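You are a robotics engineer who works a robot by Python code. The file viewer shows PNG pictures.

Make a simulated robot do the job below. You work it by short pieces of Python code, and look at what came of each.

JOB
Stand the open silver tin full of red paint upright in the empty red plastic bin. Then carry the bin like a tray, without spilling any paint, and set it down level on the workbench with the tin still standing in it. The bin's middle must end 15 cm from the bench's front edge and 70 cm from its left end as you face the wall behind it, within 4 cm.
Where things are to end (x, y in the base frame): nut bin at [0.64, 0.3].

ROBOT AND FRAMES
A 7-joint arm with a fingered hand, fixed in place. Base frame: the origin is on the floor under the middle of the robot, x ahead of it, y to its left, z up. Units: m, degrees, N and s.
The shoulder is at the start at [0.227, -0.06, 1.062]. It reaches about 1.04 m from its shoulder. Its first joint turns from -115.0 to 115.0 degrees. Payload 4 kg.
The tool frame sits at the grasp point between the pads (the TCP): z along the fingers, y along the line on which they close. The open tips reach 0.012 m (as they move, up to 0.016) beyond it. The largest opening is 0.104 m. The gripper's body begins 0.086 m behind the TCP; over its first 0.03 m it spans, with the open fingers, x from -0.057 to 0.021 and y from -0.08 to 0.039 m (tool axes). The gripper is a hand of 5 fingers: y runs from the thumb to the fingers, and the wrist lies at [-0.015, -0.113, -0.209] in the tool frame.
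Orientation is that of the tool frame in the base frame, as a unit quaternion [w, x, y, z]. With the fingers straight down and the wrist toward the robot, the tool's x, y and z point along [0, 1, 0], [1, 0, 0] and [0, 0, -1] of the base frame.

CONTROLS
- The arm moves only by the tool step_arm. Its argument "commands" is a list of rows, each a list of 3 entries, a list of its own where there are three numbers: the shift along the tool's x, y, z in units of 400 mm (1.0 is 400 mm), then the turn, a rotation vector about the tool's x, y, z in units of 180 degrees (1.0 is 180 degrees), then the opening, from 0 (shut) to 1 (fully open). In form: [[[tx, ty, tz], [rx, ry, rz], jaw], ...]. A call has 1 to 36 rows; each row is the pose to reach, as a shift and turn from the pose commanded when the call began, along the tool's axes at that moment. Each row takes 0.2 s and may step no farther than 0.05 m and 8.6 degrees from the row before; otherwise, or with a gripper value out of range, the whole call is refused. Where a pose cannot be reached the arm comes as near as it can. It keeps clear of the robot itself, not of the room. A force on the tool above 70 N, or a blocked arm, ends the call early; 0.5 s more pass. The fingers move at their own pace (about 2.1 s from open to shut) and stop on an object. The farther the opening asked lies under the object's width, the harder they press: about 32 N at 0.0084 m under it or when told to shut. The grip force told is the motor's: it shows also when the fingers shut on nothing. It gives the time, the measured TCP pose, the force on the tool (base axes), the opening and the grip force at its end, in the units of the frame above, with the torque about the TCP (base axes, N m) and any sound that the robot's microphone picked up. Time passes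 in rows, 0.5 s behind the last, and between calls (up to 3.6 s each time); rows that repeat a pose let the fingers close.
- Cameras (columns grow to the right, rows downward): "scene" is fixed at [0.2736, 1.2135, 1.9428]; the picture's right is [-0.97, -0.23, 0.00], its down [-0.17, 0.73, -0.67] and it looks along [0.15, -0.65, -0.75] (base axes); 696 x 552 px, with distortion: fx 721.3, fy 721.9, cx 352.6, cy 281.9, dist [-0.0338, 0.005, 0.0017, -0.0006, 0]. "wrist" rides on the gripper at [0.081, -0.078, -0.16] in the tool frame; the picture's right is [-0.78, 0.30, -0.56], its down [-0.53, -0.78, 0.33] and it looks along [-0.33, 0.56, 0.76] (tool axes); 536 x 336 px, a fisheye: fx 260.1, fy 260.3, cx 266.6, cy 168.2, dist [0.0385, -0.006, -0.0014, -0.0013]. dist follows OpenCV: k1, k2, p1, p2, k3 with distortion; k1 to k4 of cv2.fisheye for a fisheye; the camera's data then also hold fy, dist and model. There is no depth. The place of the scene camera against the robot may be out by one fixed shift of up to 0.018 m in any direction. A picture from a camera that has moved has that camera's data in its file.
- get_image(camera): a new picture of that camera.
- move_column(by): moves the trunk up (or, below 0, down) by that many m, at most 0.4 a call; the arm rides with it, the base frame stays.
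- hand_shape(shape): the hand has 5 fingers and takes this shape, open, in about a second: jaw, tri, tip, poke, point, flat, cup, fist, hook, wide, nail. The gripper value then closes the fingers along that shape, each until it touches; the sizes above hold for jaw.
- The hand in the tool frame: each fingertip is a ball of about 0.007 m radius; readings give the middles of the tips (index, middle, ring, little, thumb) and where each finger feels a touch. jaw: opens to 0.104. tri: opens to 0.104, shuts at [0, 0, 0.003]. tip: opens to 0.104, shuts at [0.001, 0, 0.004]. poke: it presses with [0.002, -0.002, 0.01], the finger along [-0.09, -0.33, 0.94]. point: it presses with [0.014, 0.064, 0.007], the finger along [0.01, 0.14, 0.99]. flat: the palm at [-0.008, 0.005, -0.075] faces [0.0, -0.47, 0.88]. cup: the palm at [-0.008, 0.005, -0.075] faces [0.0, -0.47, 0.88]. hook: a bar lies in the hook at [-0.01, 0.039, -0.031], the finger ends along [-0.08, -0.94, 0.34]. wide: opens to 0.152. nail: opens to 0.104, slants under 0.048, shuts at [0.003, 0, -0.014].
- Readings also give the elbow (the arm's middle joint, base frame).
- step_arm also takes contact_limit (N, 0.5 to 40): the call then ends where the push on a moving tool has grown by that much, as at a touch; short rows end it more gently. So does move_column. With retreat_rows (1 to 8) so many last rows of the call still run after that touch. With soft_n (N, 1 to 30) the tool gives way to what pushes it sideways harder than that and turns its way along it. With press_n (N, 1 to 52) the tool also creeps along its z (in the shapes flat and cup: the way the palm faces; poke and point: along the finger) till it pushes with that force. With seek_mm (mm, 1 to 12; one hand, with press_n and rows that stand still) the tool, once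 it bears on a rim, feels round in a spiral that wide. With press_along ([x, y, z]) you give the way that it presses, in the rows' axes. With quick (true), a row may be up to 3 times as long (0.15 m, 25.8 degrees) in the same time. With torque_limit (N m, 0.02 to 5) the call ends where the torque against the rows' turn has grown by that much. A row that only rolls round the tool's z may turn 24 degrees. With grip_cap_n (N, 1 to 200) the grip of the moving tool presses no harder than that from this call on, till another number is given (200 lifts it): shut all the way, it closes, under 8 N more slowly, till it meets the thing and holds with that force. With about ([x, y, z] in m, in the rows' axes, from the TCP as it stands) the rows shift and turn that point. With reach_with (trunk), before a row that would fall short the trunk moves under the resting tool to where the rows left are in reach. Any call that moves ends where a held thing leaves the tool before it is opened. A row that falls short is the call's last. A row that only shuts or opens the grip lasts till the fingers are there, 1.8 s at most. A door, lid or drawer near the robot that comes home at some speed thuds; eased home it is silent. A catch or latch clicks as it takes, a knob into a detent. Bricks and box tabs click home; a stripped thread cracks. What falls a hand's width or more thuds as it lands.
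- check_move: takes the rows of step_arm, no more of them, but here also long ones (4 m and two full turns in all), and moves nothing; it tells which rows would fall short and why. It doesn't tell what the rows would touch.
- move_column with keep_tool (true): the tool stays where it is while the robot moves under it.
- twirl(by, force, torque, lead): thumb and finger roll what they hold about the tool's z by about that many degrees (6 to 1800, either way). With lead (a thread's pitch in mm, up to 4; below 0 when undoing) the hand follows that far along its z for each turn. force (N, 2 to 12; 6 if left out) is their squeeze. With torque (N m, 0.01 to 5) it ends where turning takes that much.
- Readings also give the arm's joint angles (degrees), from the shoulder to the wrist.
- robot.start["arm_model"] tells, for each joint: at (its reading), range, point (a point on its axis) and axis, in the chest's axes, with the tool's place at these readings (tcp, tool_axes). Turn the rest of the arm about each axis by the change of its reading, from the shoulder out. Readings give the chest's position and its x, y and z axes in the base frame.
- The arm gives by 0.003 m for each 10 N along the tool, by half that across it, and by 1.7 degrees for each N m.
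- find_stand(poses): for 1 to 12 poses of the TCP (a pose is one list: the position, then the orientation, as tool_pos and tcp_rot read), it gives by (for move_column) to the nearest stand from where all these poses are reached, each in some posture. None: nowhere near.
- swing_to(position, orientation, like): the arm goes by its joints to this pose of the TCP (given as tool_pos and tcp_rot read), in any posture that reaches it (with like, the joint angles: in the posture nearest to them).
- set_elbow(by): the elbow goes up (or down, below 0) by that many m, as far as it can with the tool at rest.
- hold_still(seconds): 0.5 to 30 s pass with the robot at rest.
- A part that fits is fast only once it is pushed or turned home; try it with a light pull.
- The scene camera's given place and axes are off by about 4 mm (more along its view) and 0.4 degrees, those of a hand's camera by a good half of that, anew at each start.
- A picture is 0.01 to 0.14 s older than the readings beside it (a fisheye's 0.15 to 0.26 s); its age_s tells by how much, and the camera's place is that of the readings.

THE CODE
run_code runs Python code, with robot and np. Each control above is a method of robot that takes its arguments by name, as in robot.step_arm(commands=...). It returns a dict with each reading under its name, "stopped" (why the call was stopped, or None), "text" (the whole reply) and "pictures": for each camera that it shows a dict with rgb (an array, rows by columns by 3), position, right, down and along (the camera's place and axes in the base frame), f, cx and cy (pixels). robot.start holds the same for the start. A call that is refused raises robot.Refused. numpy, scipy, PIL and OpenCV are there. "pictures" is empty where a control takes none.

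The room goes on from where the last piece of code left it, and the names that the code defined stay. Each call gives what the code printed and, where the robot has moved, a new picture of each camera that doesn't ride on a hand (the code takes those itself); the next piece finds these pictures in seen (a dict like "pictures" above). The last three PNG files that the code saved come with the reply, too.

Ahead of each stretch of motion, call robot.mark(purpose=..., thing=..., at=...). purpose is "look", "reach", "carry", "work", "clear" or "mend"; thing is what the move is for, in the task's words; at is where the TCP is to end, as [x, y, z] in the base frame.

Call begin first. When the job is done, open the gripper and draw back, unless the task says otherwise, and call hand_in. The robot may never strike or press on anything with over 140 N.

Request:
begin()

```text
The code runs in /workdir/runs/start0.
time_s: 0.0
tool_pos: [0.1493, 0.4348, 1.1607]
tcp_rot: [0.0, 0.707, 0.707, 0.001]
force: [-0.2, -0.2, 0.1]
ft_torque: [-0.04, 0.07, 0.05]
finger_gap: 0.1038
finger_force: 0.0
shape: jaw
fingertips: [[0.0057, 0.0588, 0.0035], [-0.012, 0.059, 0.0042], [-0.0276, 0.0586, 0.0001], [-0.043, 0.0571, -0.0187], [-0.0007, -0.0591, 0.002]]
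joint angles: [-91.0, 16.5, 26.1, 94.7, -39.4, 90.4, 124.2]
elbow: [0.2065, 0.0971, 1.4606]
trunk travel left (down, up): [-0.597, 0.313]
chest position: [0.2266, 0.0012, 1.0617]
chest axes: [[1.0, 0.0, -0.0004], [0.0, 1.0, -0.0005], [0.0004, 0.0005, 1.0]]
at 0 s; pictures: scene
```

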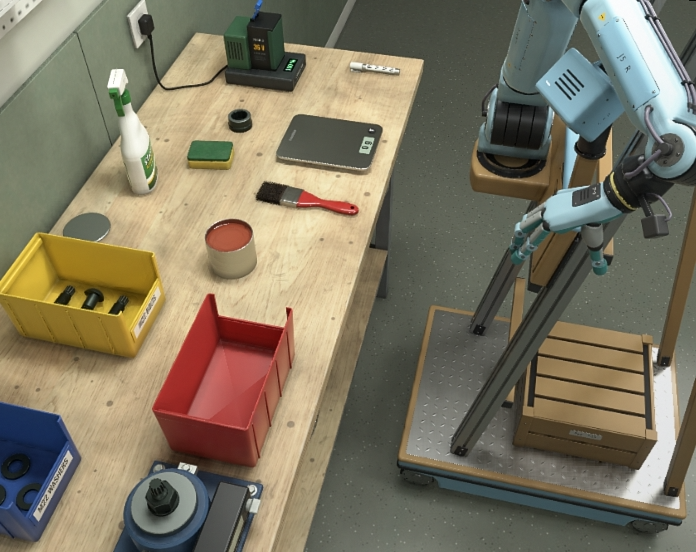

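```python
import json
from PIL import Image
s=robot.start
for k,v in s.items():
    if k!='pictures': print(k, v)
for c,p in s['pictures'].items():
    print(c,{k:v for k,v in p.items() if k!='rgb'})
r=robot.get_image(camera='wrist')
print(r.keys())
w=r['pictures']['wrist']
print({k:v for k,v in w.items() if k!='rgb'})
Image.fromarray(w['rgb']).resize((1072,672),Image.LANCZOS).save('w0.png')
sc=s['pictures']['scene']
Image.fromarray(sc['rgb']).resize((1392,1104),Image.LANCZOS).save('s0.png')
```

```text
stopped None
text time_s: 0.0
tool_pos: [0.1493, 0.4348, 1.1607]
tcp_rot: [0.0, 0.707, 0.707, 0.001]
force: [-0.2, -0.2, 0.1]
ft_torque: [-0.04, 0.07, 0.05]
finger_gap: 0.1038
finger_force: 0.0
shape: jaw
fingertips: [[0.0057, 0.0588, 0.0035], [-0.012, 0.059, 0.0042], [-0.0276, 0.0586, 0.0001], [-0.043, 0.0571, -0.0187], [-0.0007, -0.0591, 0.002]]
joint angles: [-91.0, 16.5, 26.1, 94.7, -39.4, 90.4, 124.2]
elbow: [0.2065, 0.0971, 1.4606]
trunk travel left (down, up): [-0.597, 0.313]
chest position: [0.2266, 0.0012, 1.0617]
chest axes: [[1.0, 0.0, -0.0004], [0.0, 1.0, -0.0005], [0.0004, 0.0005, 1.0]]
time_s 0.0
tool_pos [0.1493, 0.4348, 1.1607]
tcp_rot [0.0, 0.707, 0.707, 0.001]
force [-0.2, -0.2, 0.1]
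ft_torque [-0.04, 0.07, 0.05]
finger_gap 0.1038
finger_force 0.0
shape jaw
fingertips [[0.0057, 0.0588, 0.0035], [-0.012, 0.059, 0.0042], [-0.0276, 0.0586, 0.0001], [-0.043, 0.0571, -0.0187], [-0.0007, -0.0591, 0.002]]
joint angles [-91.0, 16.5, 26.1, 94.7, -39.4, 90.4, 124.2]
elbow [0.2065, 0.0971, 1.4606]
trunk travel left (down, up) [-0.597, 0.313]
chest position [0.2266, 0.0012, 1.0617]
chest axes [[1.0, 0.0, -0.0004], [0.0, 1.0, -0.0005], [0.0004, 0.0005, 1.0]]
arm_model {'at': [-91.01, 16.49, 26.13, 94.68, -39.44, 90.44, 124.24], 'range': [[-112.0, 112.0], [-18.0, 155.0], [-147.0, 147.0], [2.0, 147.0], [-164.0, 164.0], [-115.0, 115.0], [-172.0, 172.0]], 'point': [[-0.0004, -0.0605, -0.0996], [-0.0005, -0.0606, 0.0004], [-0.0012, -0.0245, 0.1224], [-0.021, 0.0937, 0.3969], [-0.0773, 0.2073, 0.3944], [-0.1932, 0.4188, 0.3095], [-0.1511, 0.4188, 0.2536]], 'axis': [[0.0004, 0.0005, -1.0], [-0.9998, -0.0177, -0.0005], [-0.0055, 0.2833, 0.959], [-0.8902, -0.4382, 0.1244], [-0.4535, 0.8271, -0.3319], [-0.6605, -0.562, -0.4979], [0.6019, 0.0002, -0.7986]], 'slides': [False, False, False, False, False, False, False], 'tcp': [-0.0798, 0.4339, 0.1003], 'tool_axes': [[0.0006, 1.0, 0.0007], [1.0, -0.0006, 0.0001], [0.0001, 0.0007, -1.0]]}
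scene {'position': array([0.2736, 1.2135, 1.9428]), 'right': array([-0.9733, -0.2295,  0.    ]), 'down': array([-0.1712,  0.726 , -0.666 ]), 'along': array([ 0.1529, -0.6482, -0.746 ]), 'f': 721.3, 'cx': 352.6, 'cy': 281.9, 'fy': 721.9, 'dist': array([-0.0338,  0.005 ,  0.0017, -0.0006,  0.    ]), 'model': 'radial', 'age_s': 0.102}
wrist {'position': array([0.0707, 0.5153, 1.3202]), 'right': array([ 0.2945, -0.7768,  0.5567]), 'down': array([-0.7784, -0.5328, -0.3317]), 'along': array([ 0.5543, -0.3356, -0.7617]), 'f': 260.1, 'cx': 266.6, 'cy': 168.2, 'fy': 260.3, 'dist': array([ 0.0385, -0.006 , -0.0014, -0.0013]), 'model': 'fisheye', 'age_s': 0.208}
dict_keys(['stopped', 'text', 'taken', 'pictures'])
{'position': array([0.0707, 0.5153, 1.3202]), 'right': array([ 0.2945, -0.7768,  0.5567]), 'down': array([-0.7784, -0.5328, -0.3317]), 'along': array([ 0.5543, -0.3356, -0.7617]), 'f': 260.1, 'cx': 266.6, 'cy': 168.2, 'fy': 260.3, 'dist': array([ 0.0385, -0.006 , -0.0014, -0.0013]), 'model': 'fisheye', 'age_s': 0.208}
at 0 s; pictures: w0.png, s0.png
```

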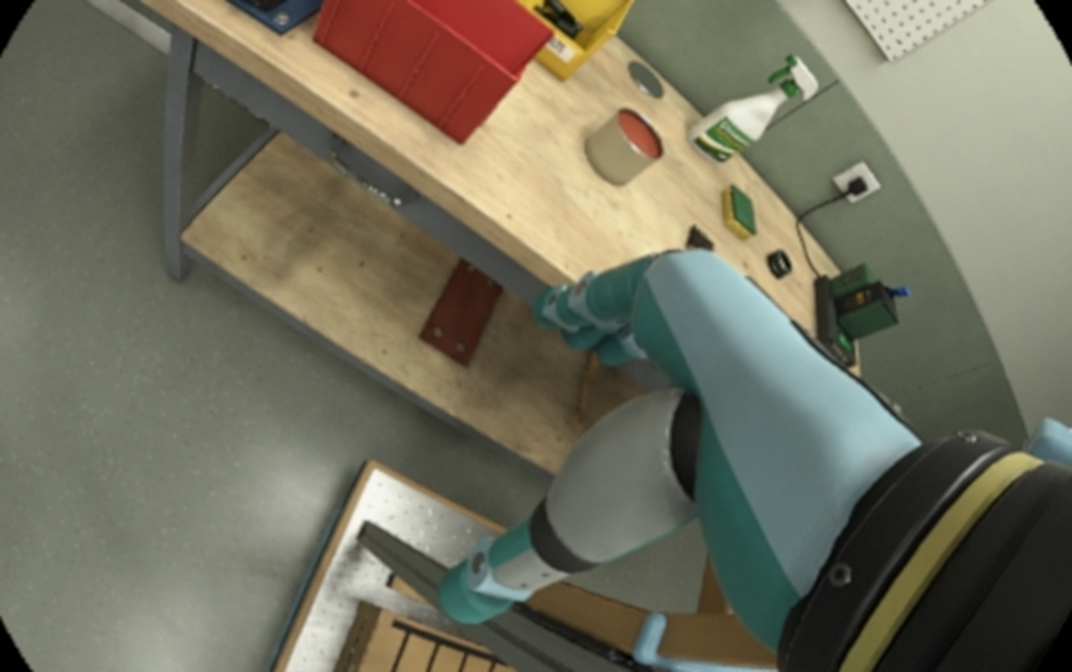

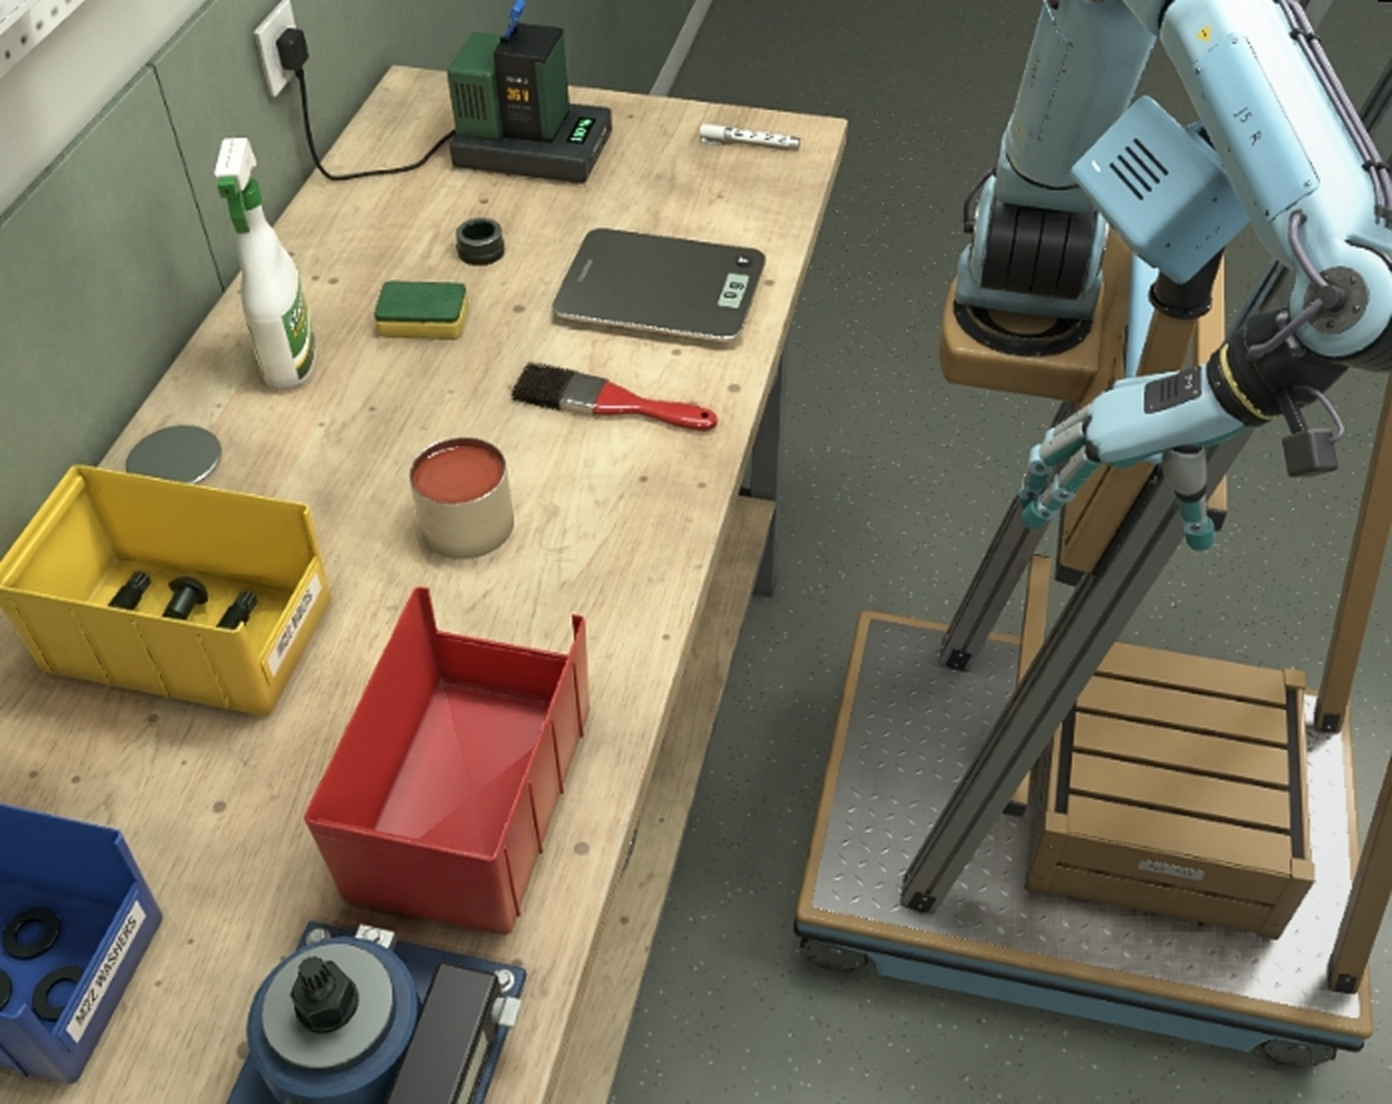

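```python
import cv2
from scipy.spatial.transform import Rotation as Rot
from scipy.optimize import least_squares
def grab(cam,n=6):
    ps=[robot.get_image(camera=cam)['pictures'][cam] for _ in range(n)]
    p=dict(ps[-1]); p['rgb']=np.mean([q['rgb'].astype(float) for q in ps],0).round().astype(np.uint8)
    return p
def K(p): return np.array([[p['f'],0,p['cx']],[0,p['fy'],p['cy']],[0,0,1.]])
def Rc(p):
    M=np.array([p['right'],p['down'],p['along']],float)
    u,_,vt=np.linalg.svd(M); return u@vt
def ray(p,uv):
    pt=np.array(uv,float).reshape(1,1,2)
    if p['model']=='fisheye': n=cv2.fisheye.undistortPoints(pt,K(p),np.array(p['dist'],float))
    else: n=cv2.undistortPoints(pt,K(p),np.array(p['dist'],float))
    d=Rc(p).T@np.array([*n.ravel(),1]); return d/np.linalg.norm(d)
def proj(p,X):
    X=np.atleast_2d(np.array(X,float)); c=(X-p['position'])@Rc(p).T
    if p['model']=='fisheye':
        rr=np.hypot(c[:,0],c[:,1])+1e-12; th=np.arctan2(rr,c[:,2]); k=p['dist']
        td=th*(1+k[0]*th**2+k[1]*th**4+k[2]*th**6+k[3]*th**8)
        return np.c_[p['f']*td*c[:,0]/rr+p['cx'],p['fy']*td*c[:,1]/rr+p['cy']]
    return cv2.projectPoints(c.reshape(-1,1,3),np.zeros(3),np.zeros(3),K(p),np.array(p['dist'],float))[0].reshape(-1,2)
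def onz(p,uv,z):
    d=ray(p,uv); o=np.array(p['position']); return o+d*(z-o[2])/d[2]
def tri(*obs):
    A=np.zeros((3,3));b=np.zeros(3)
    for p,uv in obs:
        d=ray(p,uv);M=np.eye(3)-np.outer(d,d);A+=M;b+=M@p['position']
    X=np.linalg.solve(A,b)
    return X,[float(np.linalg.norm(np.cross(X-p['position'],ray(p,uv)))) for p,uv in obs]
def crop(p,box,k,name,pts=None,grid=20,lines=None):
    x0,y0,x1,y1=box
    im=cv2.resize(p['rgb'][y0:y1,x0:x1],None,fx=k,fy=k,interpolation=cv2.INTER_CUBIC).copy()
    f=lambda u,v:(int(round((u-x0+.5)*k-.5)),int(round((v-y0+.5)*k-.5)))
    if grid:
        for u in range((x0//grid+1)*grid,x1,grid):
            a=f(u,y0)[0];cv2.line(im,(a,0),(a,10),(0,255,255),1);cv2.putText(im,str(u),(a-12,22),0,0.4,(0,255,255),1)
        for v in range((y0//grid+1)*grid,y1,grid):
            a=f(x0,v)[1];cv2.line(im,(0,a),(10,a),(0,255,255),1);cv2.putText(im,str(v),(12,a+4),0,0.4,(0,255,255),1)
    if pts is not None:
        for u,v in pts: cv2.circle(im,f(u,v),2,(0,255,0),-1)
    if lines is not None:
        for L in lines:
            cv2.polylines(im,[np.array([f(*q) for q in L],np.int32)],False,(0,255,0),1,cv2.LINE_AA)
    Image.fromarray(im).save(name)
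S0=grab('scene');W0=grab('wrist')
crop(S0,(140,200,320,480),5,'a.png')
crop(W0,(140,0,370,120),6,'b.png')
crop(S0,(440,150,696,300),5,'c.png')
```

```text
at 0 s; pictures: a.png, b.png, c.png
```

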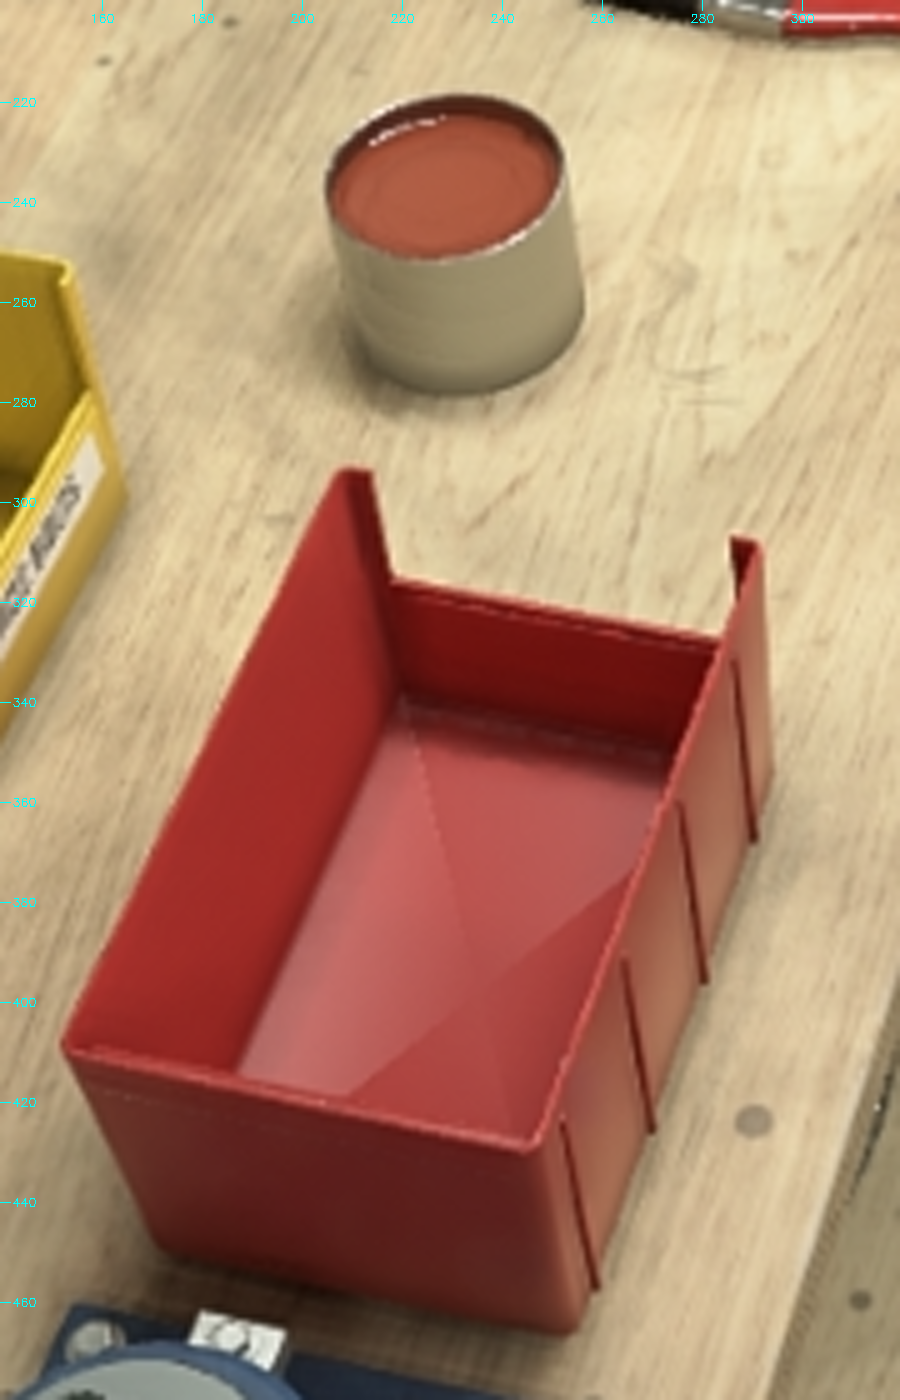

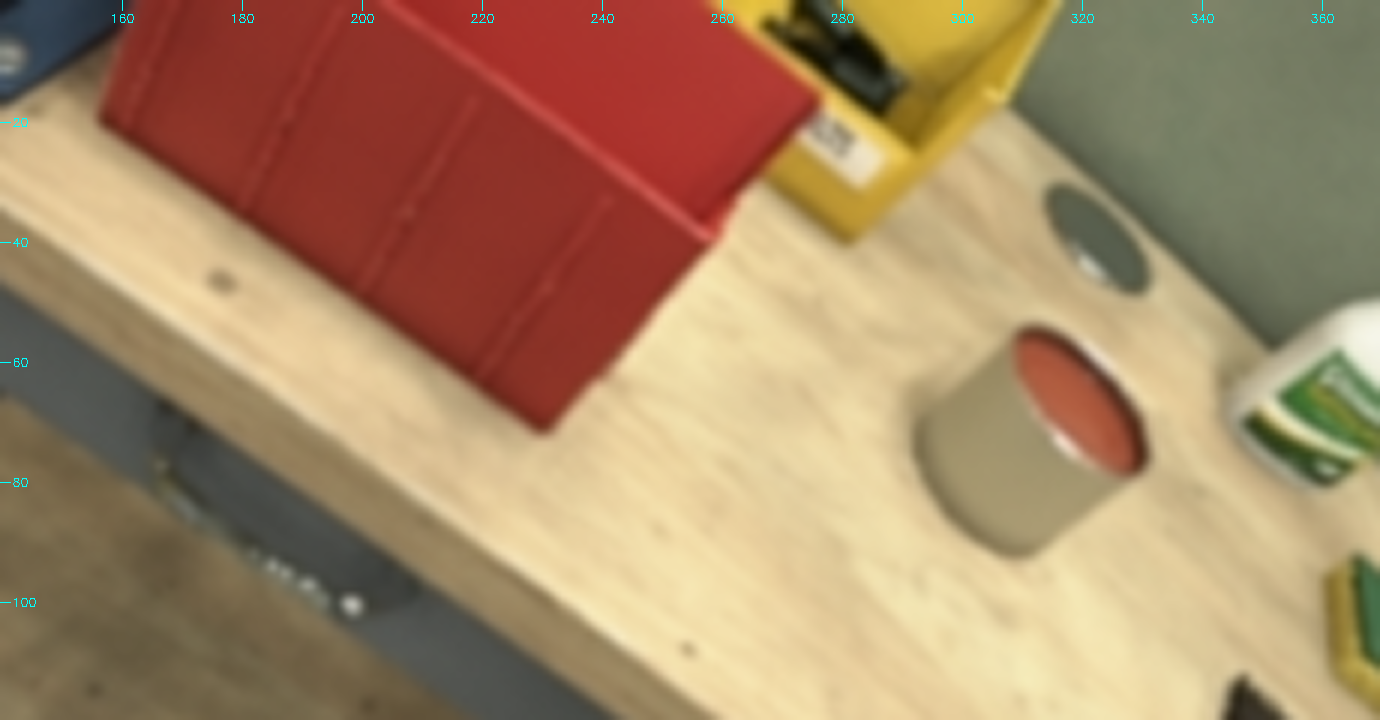

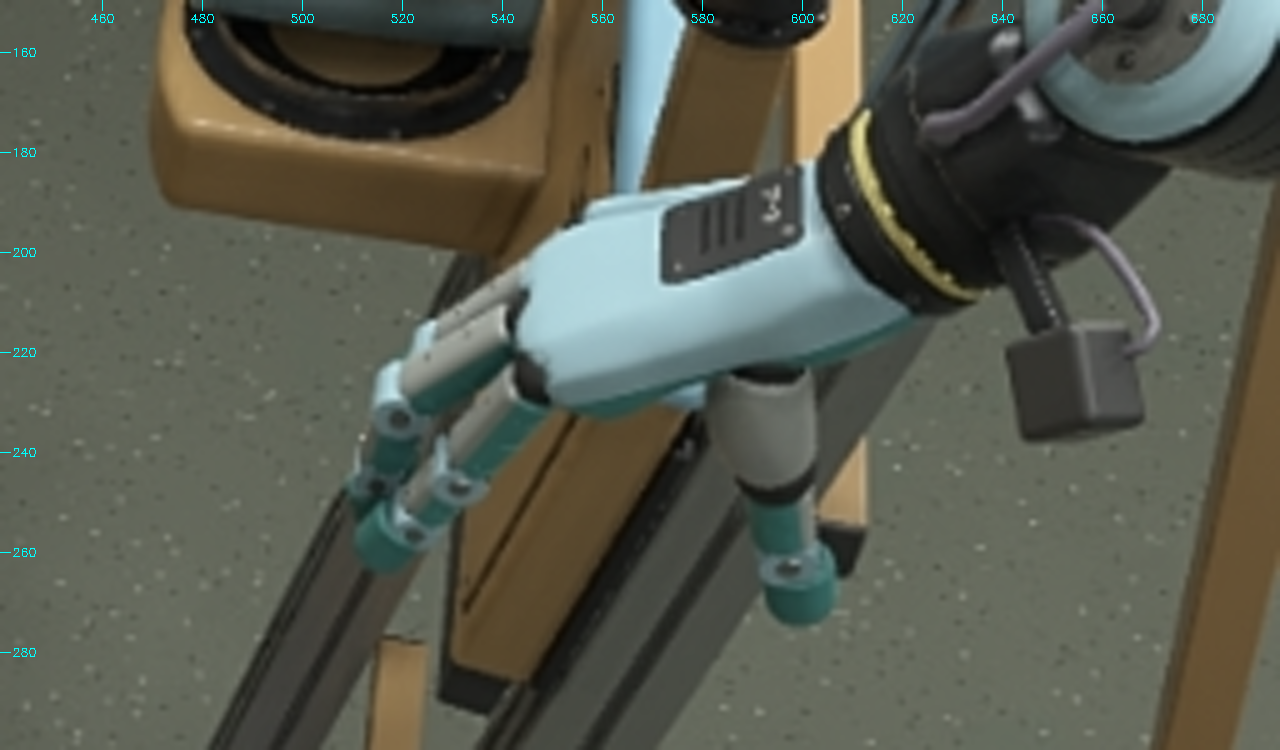

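```python
def qR(q): return Rot.from_quat([q[1],q[2],q[3],q[0]]).as_matrix()
def Rq(R):
    q=Rot.from_matrix(R).as_quat(); return [float(q[3]),float(q[0]),float(q[1]),float(q[2])]
np.set_printoptions(precision=4,suppress=True,linewidth=160)
P0=np.array(s['tool_pos']);R0=qR(s['tcp_rot'])
tips=np.array(s['fingertips'])@R0.T+P0
print(proj(S0,tips))
crop(S0,(490,200,630,300),8,'c.png',pts=proj(S0,tips))
print(proj(W0,tips))
crop(W0,(200,100,400,336),4,'b.png',pts=proj(W0,tips))
pairs={'knot':((290.2,423.8),(176.5,46.5)),
'tin top':((229,235),(319.7,66.5)),
'bin near-front top':((291.5,307.5),(258.3,39.3)),
'bin far-front top':((208.5,293.5),(276.5,16.3)),
'bin near-front bot':((294.5,354),(230.3,72)),
'bin near back bot':((255,466),(156.3,19.5)),
'rib1 bot':((290.5,368),(219.5,64)),
'lid':((87,227),(322.7,39.5)),
'knot2':((321.5,239.5),(254.3,108)),
'yellow':((165,298),(281.5,40)),
}
for k,(a,b) in pairs.items():
    print(k,*tri((S0,a),(W0,b)))
```

```text
[[513.771  263.9883]
 [514.531  255.9865]
 [516.0868 246.9735]
 [519.9908 231.3907]
 [594.2416 273.7717]]
[[275.6905 153.1241]
 [290.4141 164.2217]
 [305.885  172.3179]
 [332.1806 176.0747]
 [234.9135 290.8085]]
knot [0.5131 0.6396 0.9026] [0.002454513680342476, 0.002454513680342741]
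tin top [0.7279 0.3145 0.9727] [0.005107902407597075, 0.005107902407597008]
bin near-front top [0.544  0.5006 1.0266] [0.004346117743358041, 0.004346117743358197]
bin far-front top [0.6905 0.4998 1.0221] [0.004240305586010737, 0.00424030558601076]
bin near-front bot [0.5454 0.5047 0.9055] [0.002520175162854699, 0.0025201751628546524]
bin near back bot [0.5458 0.7253 0.9051] [0.0010409598392298277, 0.0010409598392299192]
rib1 bot [0.5432 0.5365 0.9077] [0.0024741101669950557, 0.0024741101669952747]
lid [1.058  0.2934 0.9002] [0.006573321255459329, 0.006573321255459296]
knot2 [0.4961 0.3833 0.9903] [0.07460070357541108, 0.0746007035754109]
yellow [0.8208 0.4366 0.9043] [0.003639265610902472, 0.0036392656109027984]
at 0 s; pictures: c.png, b.png
```

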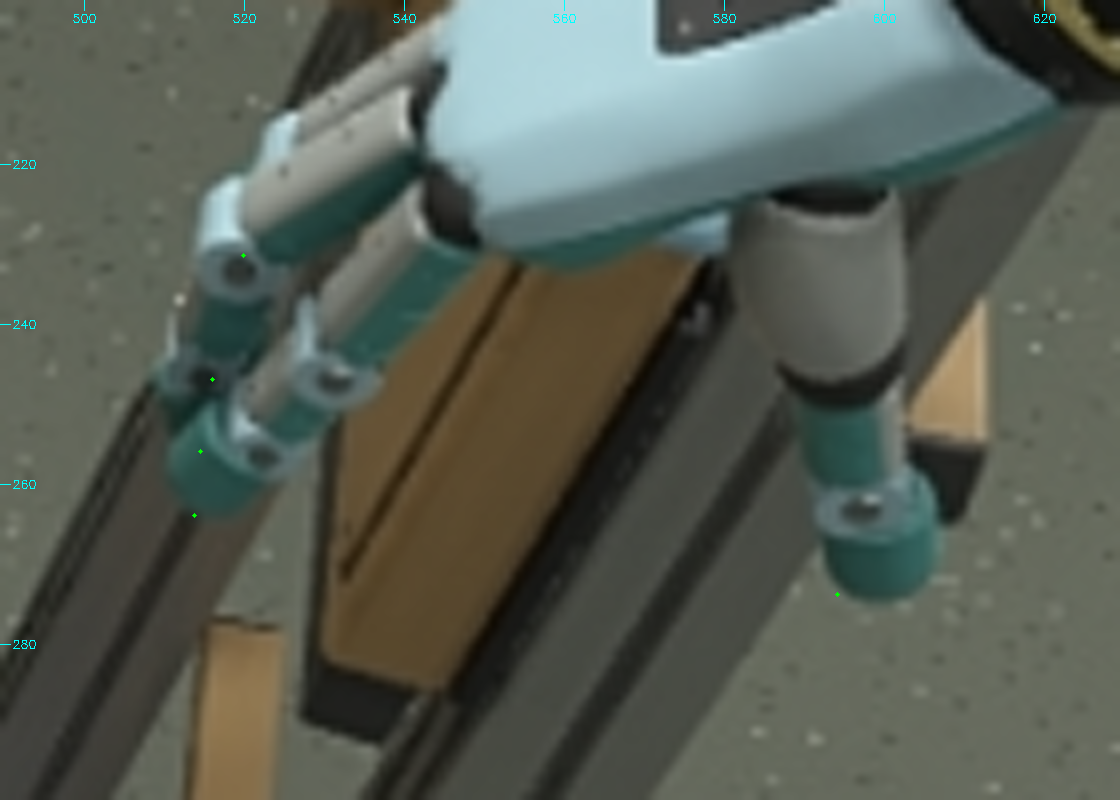

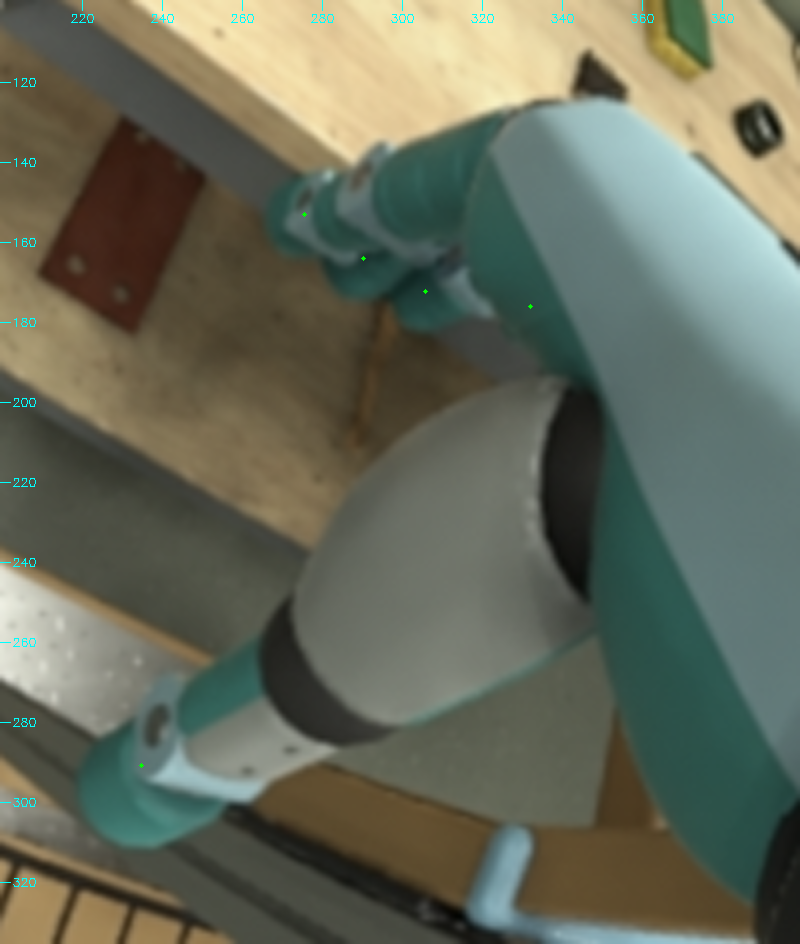

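```python
crop(S0,(140,280,310,400),8,'a.png',grid=10)
crop(S0,(140,380,310,480),8,'b.png',grid=10)
crop(S0,(190,205,270,290),12,'c.png',grid=10)
```

```text
at 0 s; pictures: a.png, b.png, c.png
```

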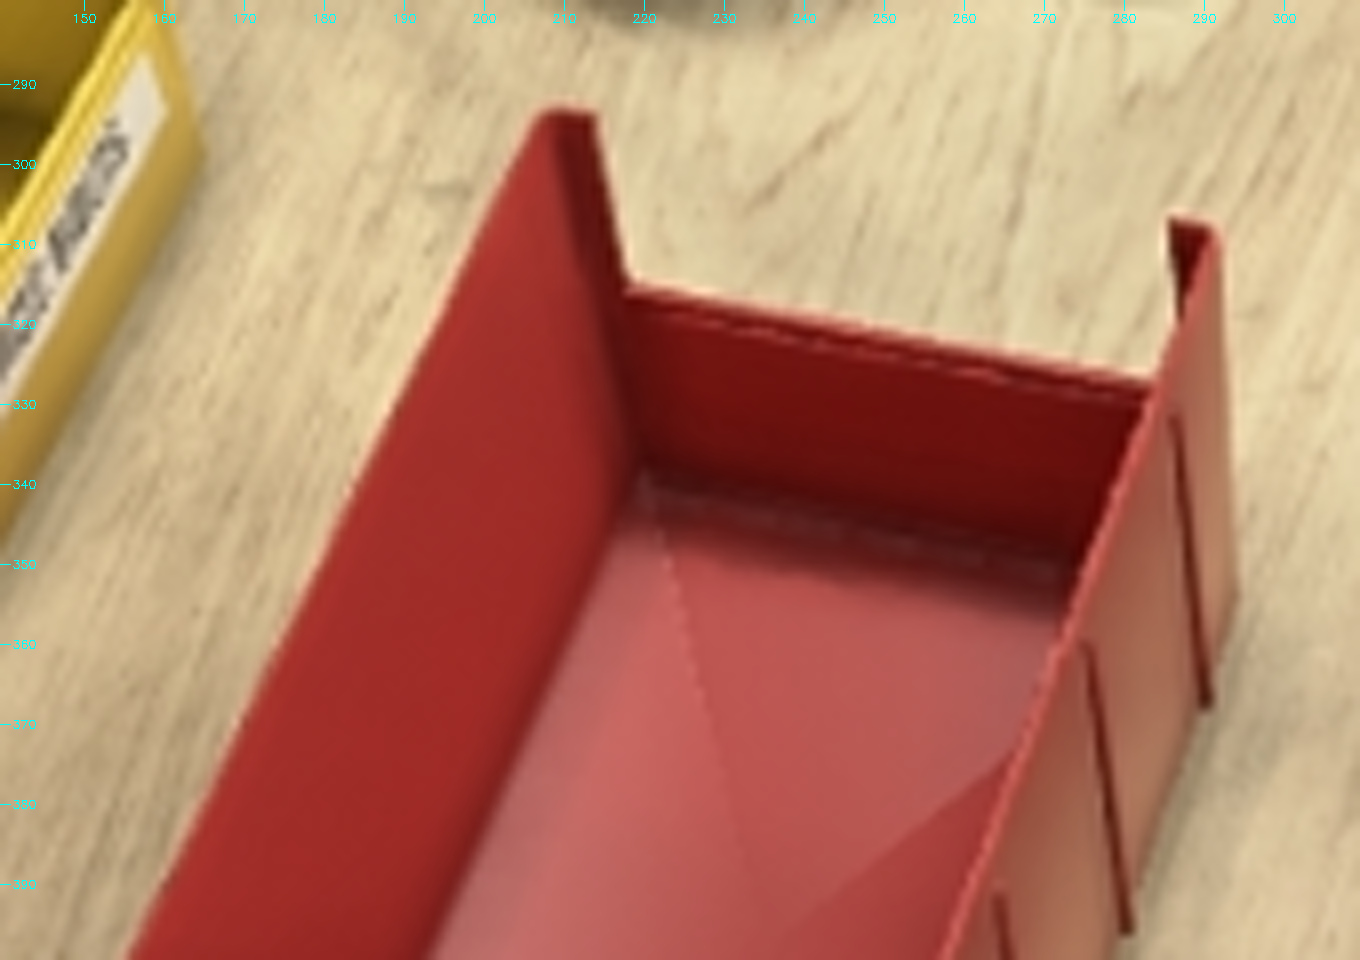

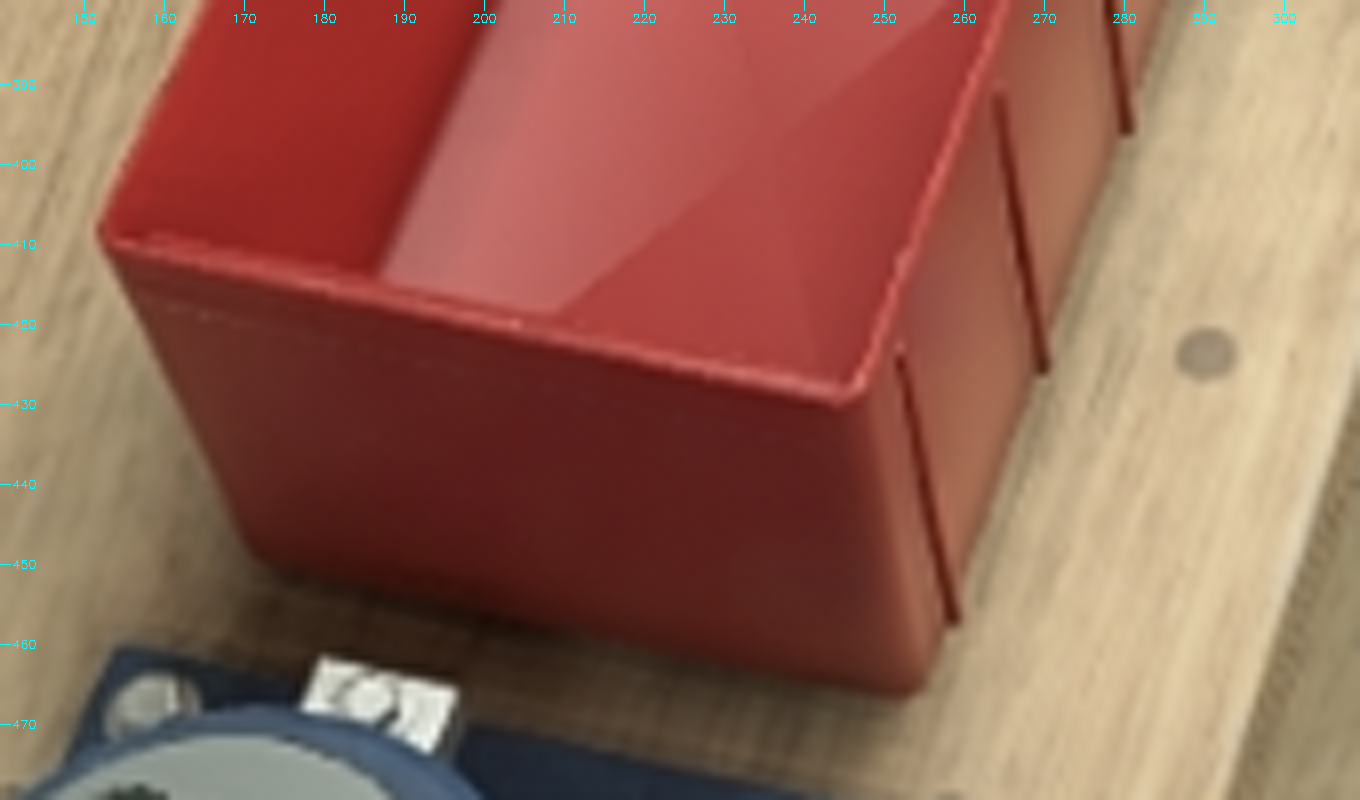

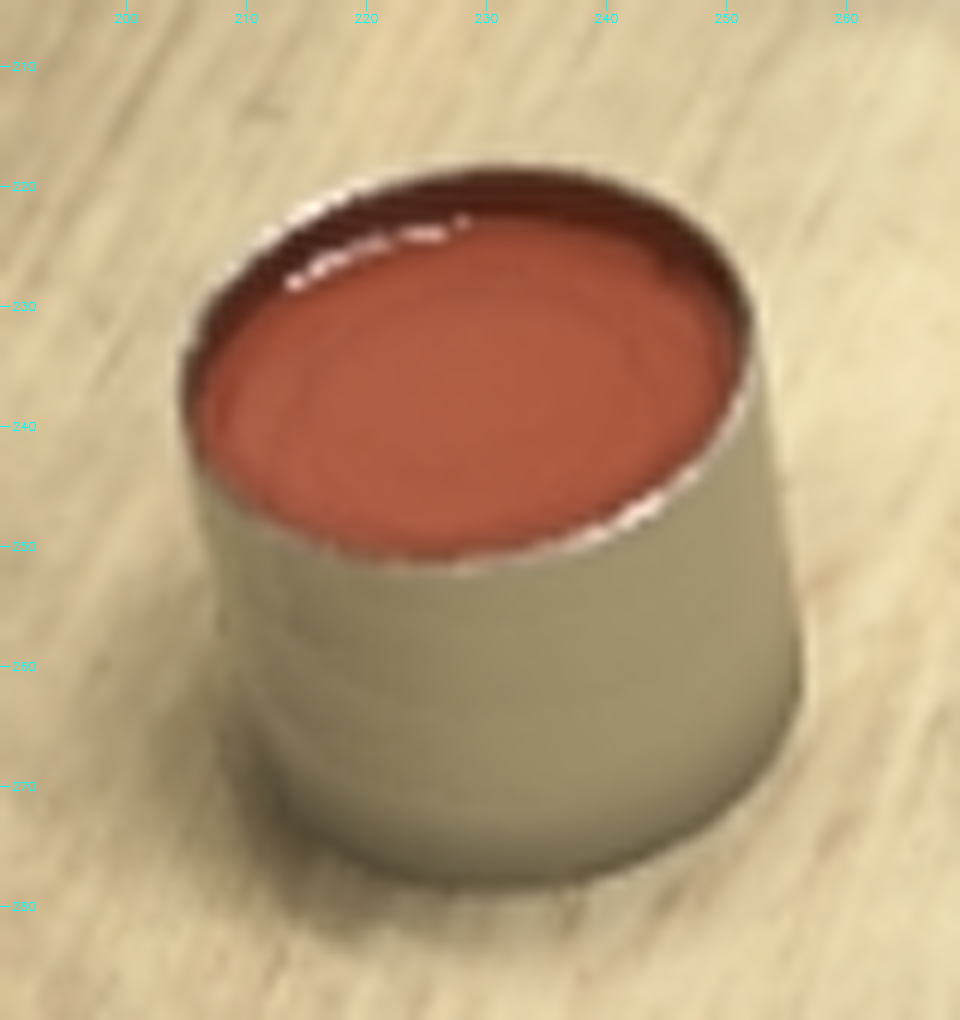

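```python
def adj(p,dp,dr):
    q=dict(p); q['position']=np.array(p['position'])+dp
    M=Rc(p)@Rot.from_rotvec(dr).as_matrix().T
    q['right'],q['down'],q['along']=M; return q
def px(box,k,x,y): return (box[0]+(x+.5)/k-.5, box[1]+(y+.5)/k-.5)
A=(140,280);B=(140,380);C=(190,205);Wb=(140,0)
def pdist(uv,poly):
    a=poly[:-1];b=poly[1:];d=b-a;t=np.clip(((uv-a)*d).sum(1)/((d*d).sum(1)+1e-12),0,1)
    q=a+t[:,None]*d;e=np.linalg.norm(uv-q,axis=1);i=e.argmin()
    return e[i]*np.sign(d[i,0]*(uv-a[i])[1]-d[i,1]*(uv-a[i])[0])
def seg(a,b,n=12): return np.linspace(a,b,n)
def circ(c,r,z,n=73):
    t=np.linspace(0,2*np.pi,n); return np.c_[c[0]+r*np.cos(t),c[1]+r*np.sin(t),np.full(n,z)]
def binpt(b,zb,u,v,w):
    cx,cy,yaw,Wd,L,H=b; c,s_=np.cos(yaw),np.sin(yaw)
    x,y=u*Wd/2,v*L/2
    return np.array([cx+c*x-s_*y,cy+s_*x+c*y,zb+w*H])
# edge observations: (cam, (u,v,w)a, (u,v,w)b, pixels)
Eb=[('S',(1,-1,1),(1,1,1),[px(A,8,535,120),px(A,8,350,492),px(A,8,128,955),px(B,8,110,205)]),
('S',(-1,-1,1),(-1,1,1),[px(A,8,1205,272),px(A,8,1066,640),px(A,8,950,950),px(B,8,885,340)]),
('S',(1,1,1),(-1,1,1),[px(B,8,135,249),px(B,8,500,330),px(B,8,820,402)]),
('S',(-1,-1,1),(1,-1,1),[px(A,8,580,108),px(A,8,1185,216)]),
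('S',(1,1,0),(-1,1,0),[px(B,8,300,575),px(B,8,600,637),px(B,8,880,697)]),
('S',(-1,-1,0),(-1,1,0),[px(B,8,940,650),px(B,8,1000,495),px(B,8,1090,250),px(A,8,1225,640)]),
('W',(-1,-1,0),(-1,1,0),[px(Wb,6,130,142),px(Wb,6,330,280),px(Wb,6,520,422)]),
('W',(-1,-1,1),(-1,1,1),[px(Wb,6,420,25),px(Wb,6,560,125),px(Wb,6,680,222)]),
('W',(1,-1,1),(1,1,1),[px(Wb,6,715,5),px(Wb,6,805,82)]),
('W',(-1,-1,0),(-1,-1,1),[px(Wb,6,580,400),px(Wb,6,690,272)]),
('W',(-1,1,0),(-1,1,1),[px(Wb,6,105,90),px(Wb,6,133,10)]),
]
tinS_top=[px(C,12,*q) for q in [(178,390),(215,292),(330,198),(500,160),(650,190),(740,270),(762,350),(700,470),(600,542),(450,574),(300,547),(210,477)]]
tinS_bot=[px(C,12,*q) for q in [(320,840),(400,877),(500,890),(620,870),(720,817),(790,735)]]
tinW_top=[px(Wb,6,*q) for q in [(1012,352),(1035,323),(1095,350),(1140,410),(1152,455),(1128,478),(1070,447),(1030,400)]]
tinW_bot=[px(Wb,6,*q) for q in [(915,435),(928,490),(970,540),(1010,557)]]
flat=[((290.2,423.7),(176.5,46.5)),((87,227),(322.7,39.5)),((165.2,298.5),(281.5,40))]
tipobs=[(tips[0],(516.3,258.3)),(tips[4],(599.6,268.3))]
def resid(x):
    S=adj(S0,x[0:3],x[3:6]);W=adj(W0,x[6:9],x[9:12]);zb=x[12];b=x[13:19];t=x[19:23];cam={'S':S,'W':W}
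    r=[*(x[0:3]/0.009),*(x[3:6]/np.radians(.3)),*(x[6:9]/0.002),*(x[9:12]/np.radians(.3))]
    for c,a,bb,ps in Eb:
        a_,b_=binpt(b,zb,*a),binpt(b,zb,*bb);poly=proj(cam[c],seg(a_-(b_-a_)*.1,b_+(b_-a_)*.1))
        r+=[pdist(np.array(q),poly)/.5 for q in ps]
    for c,z,ps in [(S,zb+t[3],tinS_top),(S,zb,tinS_bot),(W,zb+t[3],tinW_top),(W,zb,tinW_bot)]:
        poly=proj(c,circ(t[:2],t[2],z)); r+=[pdist(np.array(q),poly)/.5 for q in ps]
    for a,bb in flat: r+=list((proj(W,onz(S,a,zb))[0]-bb)/.6)
    for X,uv in tipobs: r+=list((proj(S,X)[0]-uv)/1.5)
    return np.array(r)
x0=np.r_[np.zeros(12),.9,.618,.613,0,.147,.225,.12,.728,.314,.042,.07]
f=least_squares(resid,x0,x_scale=0.01);x=f.x
sd=np.sqrt(np.diag(np.linalg.inv(f.jac.T@f.jac)))
print(x[:12],'\nzb',x[12],sd[12],'\nbin',x[13:19],sd[13:19],'\ntin',x[19:],sd[19:],f.cost,len(f.fun))
S=adj(S0,x[0:3],x[3:6]);zb=x[12];xfit=x.copy()
for n,uv,z in [('edge1',(423.5,60),0),('edge2',(300,468),0),('edge3',(350,300),0),('brush bristle',(256,199),0),('brush ferr',(297,206),0),('brush end',(357,214),0),('yellow c',(165.2,298.5),0),('yellow c2',(134,357),0),('blue plate',(154,460),0.01),('blue plate2',(263,486),.01),('low wall',(218,315),.066)]:
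    print(n,onz(S,uv,zb+z))
```

```text
[ 0.0091 -0.0041 -0.004   0.0087  0.004  -0.003  -0.0005 -0.0002  0.0003 -0.0024  0.0008  0.0054] 
zb 0.8981989727962764 0.00498530524453038 
bin [ 0.622   0.618  -0.0024  0.1482  0.2315  0.12  ] [0.0046 0.0028 0.0046 0.0015 0.0022 0.0014] 
tin [0.7278 0.3214 0.0458 0.0735] [0.0056 0.0044 0.0005 0.001 ] 25.57323745744632 84
edge1 [ 0.4814 -0.4812  0.8982]
edge2 [0.4798 0.7167 0.8982]
edge3 [0.4819 0.366  0.8982]
brush bristle [0.7414 0.1389 0.8982]
brush ferr [0.6501 0.1401 0.8982]
brush end [0.5211 0.135  0.8982]
yellow c [0.8214 0.4417 0.8982]
yellow c2 [0.8224 0.5796 0.8982]
blue plate [0.7042 0.7609 0.9082]
blue plate2 [0.5247 0.7631 0.9082]
low wall [0.6836 0.5042 0.9642]
at 0 s; pictures: none, as the robot has not moved
```

```python
robot.mark(purpose='reach',thing='open silver tin of red paint',at=[0.728,0.321,0.95])
r=robot.hand_shape(shape='wide');print(r['text'])
S1=grab('scene');W1=grab('wrist')
S1a=adj(S1,xfit[0:3],xfit[3:6])
tp=np.array(r['fingertips'])@qR(r['tcp_rot']).T+np.array(r['tool_pos'])
crop(S1a,(480,170,660,290),8,'a.png',pts=proj(S1a,tp),grid=10)
crop(W1,(100,60,500,336),3,'b.png',pts=proj(W1,tp))
b=xfit[13:19]
L=[proj(S,seg(binpt(b,zb,*a),binpt(b,zb,*c))) for a,c in [((1,1,0),(1,1,1)),((-1,1,0),(-1,1,1)),((-1,-1,0),(-1,-1,1)),((1,-1,0),(1,-1,1)),((1,1,1),(-1,1,1)),((1,1,0),(-1,1,0)),((-1,-1,0),(-1,1,0)),((-1,-1,1),(-1,1,1)),((1,-1,1),(1,1,1))]]
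crop(S,(140,280,310,480),6,'c.png',lines=L)
```

```text
time_s: 0.9
tool_pos: [0.1495, 0.4348, 1.1604]
tcp_rot: [0.0, 0.707, 0.707, -0.001]
force: [0.1, 0.8, -0.1]
ft_torque: [0.01, -0.01, 0.03]
finger_gap: 0.1496
finger_force: 0.1
shape: wide
fingertips: [[0.0063, 0.0828, -0.0127], [-0.0112, 0.0818, -0.0116], [-0.0282, 0.0816, -0.0145], [-0.0452, 0.0748, -0.0341], [-0.0002, -0.0822, -0.0139]]
joint angles: [-91.0, 16.5, 26.1, 94.7, -39.4, 90.4, 124.2]
elbow: [0.2081, 0.0984, 1.4575]
trunk travel left (down, up): [-0.597, 0.313]
chest position: [0.2267, 0.0011, 1.0617]
chest axes: [[1.0, 0.0, -0.0005], [0.0, 1.0, -0.0005], [0.0005, 0.0005, 1.0]]
at 1 s; pictures: scene, a.png, b.png, c.png
```

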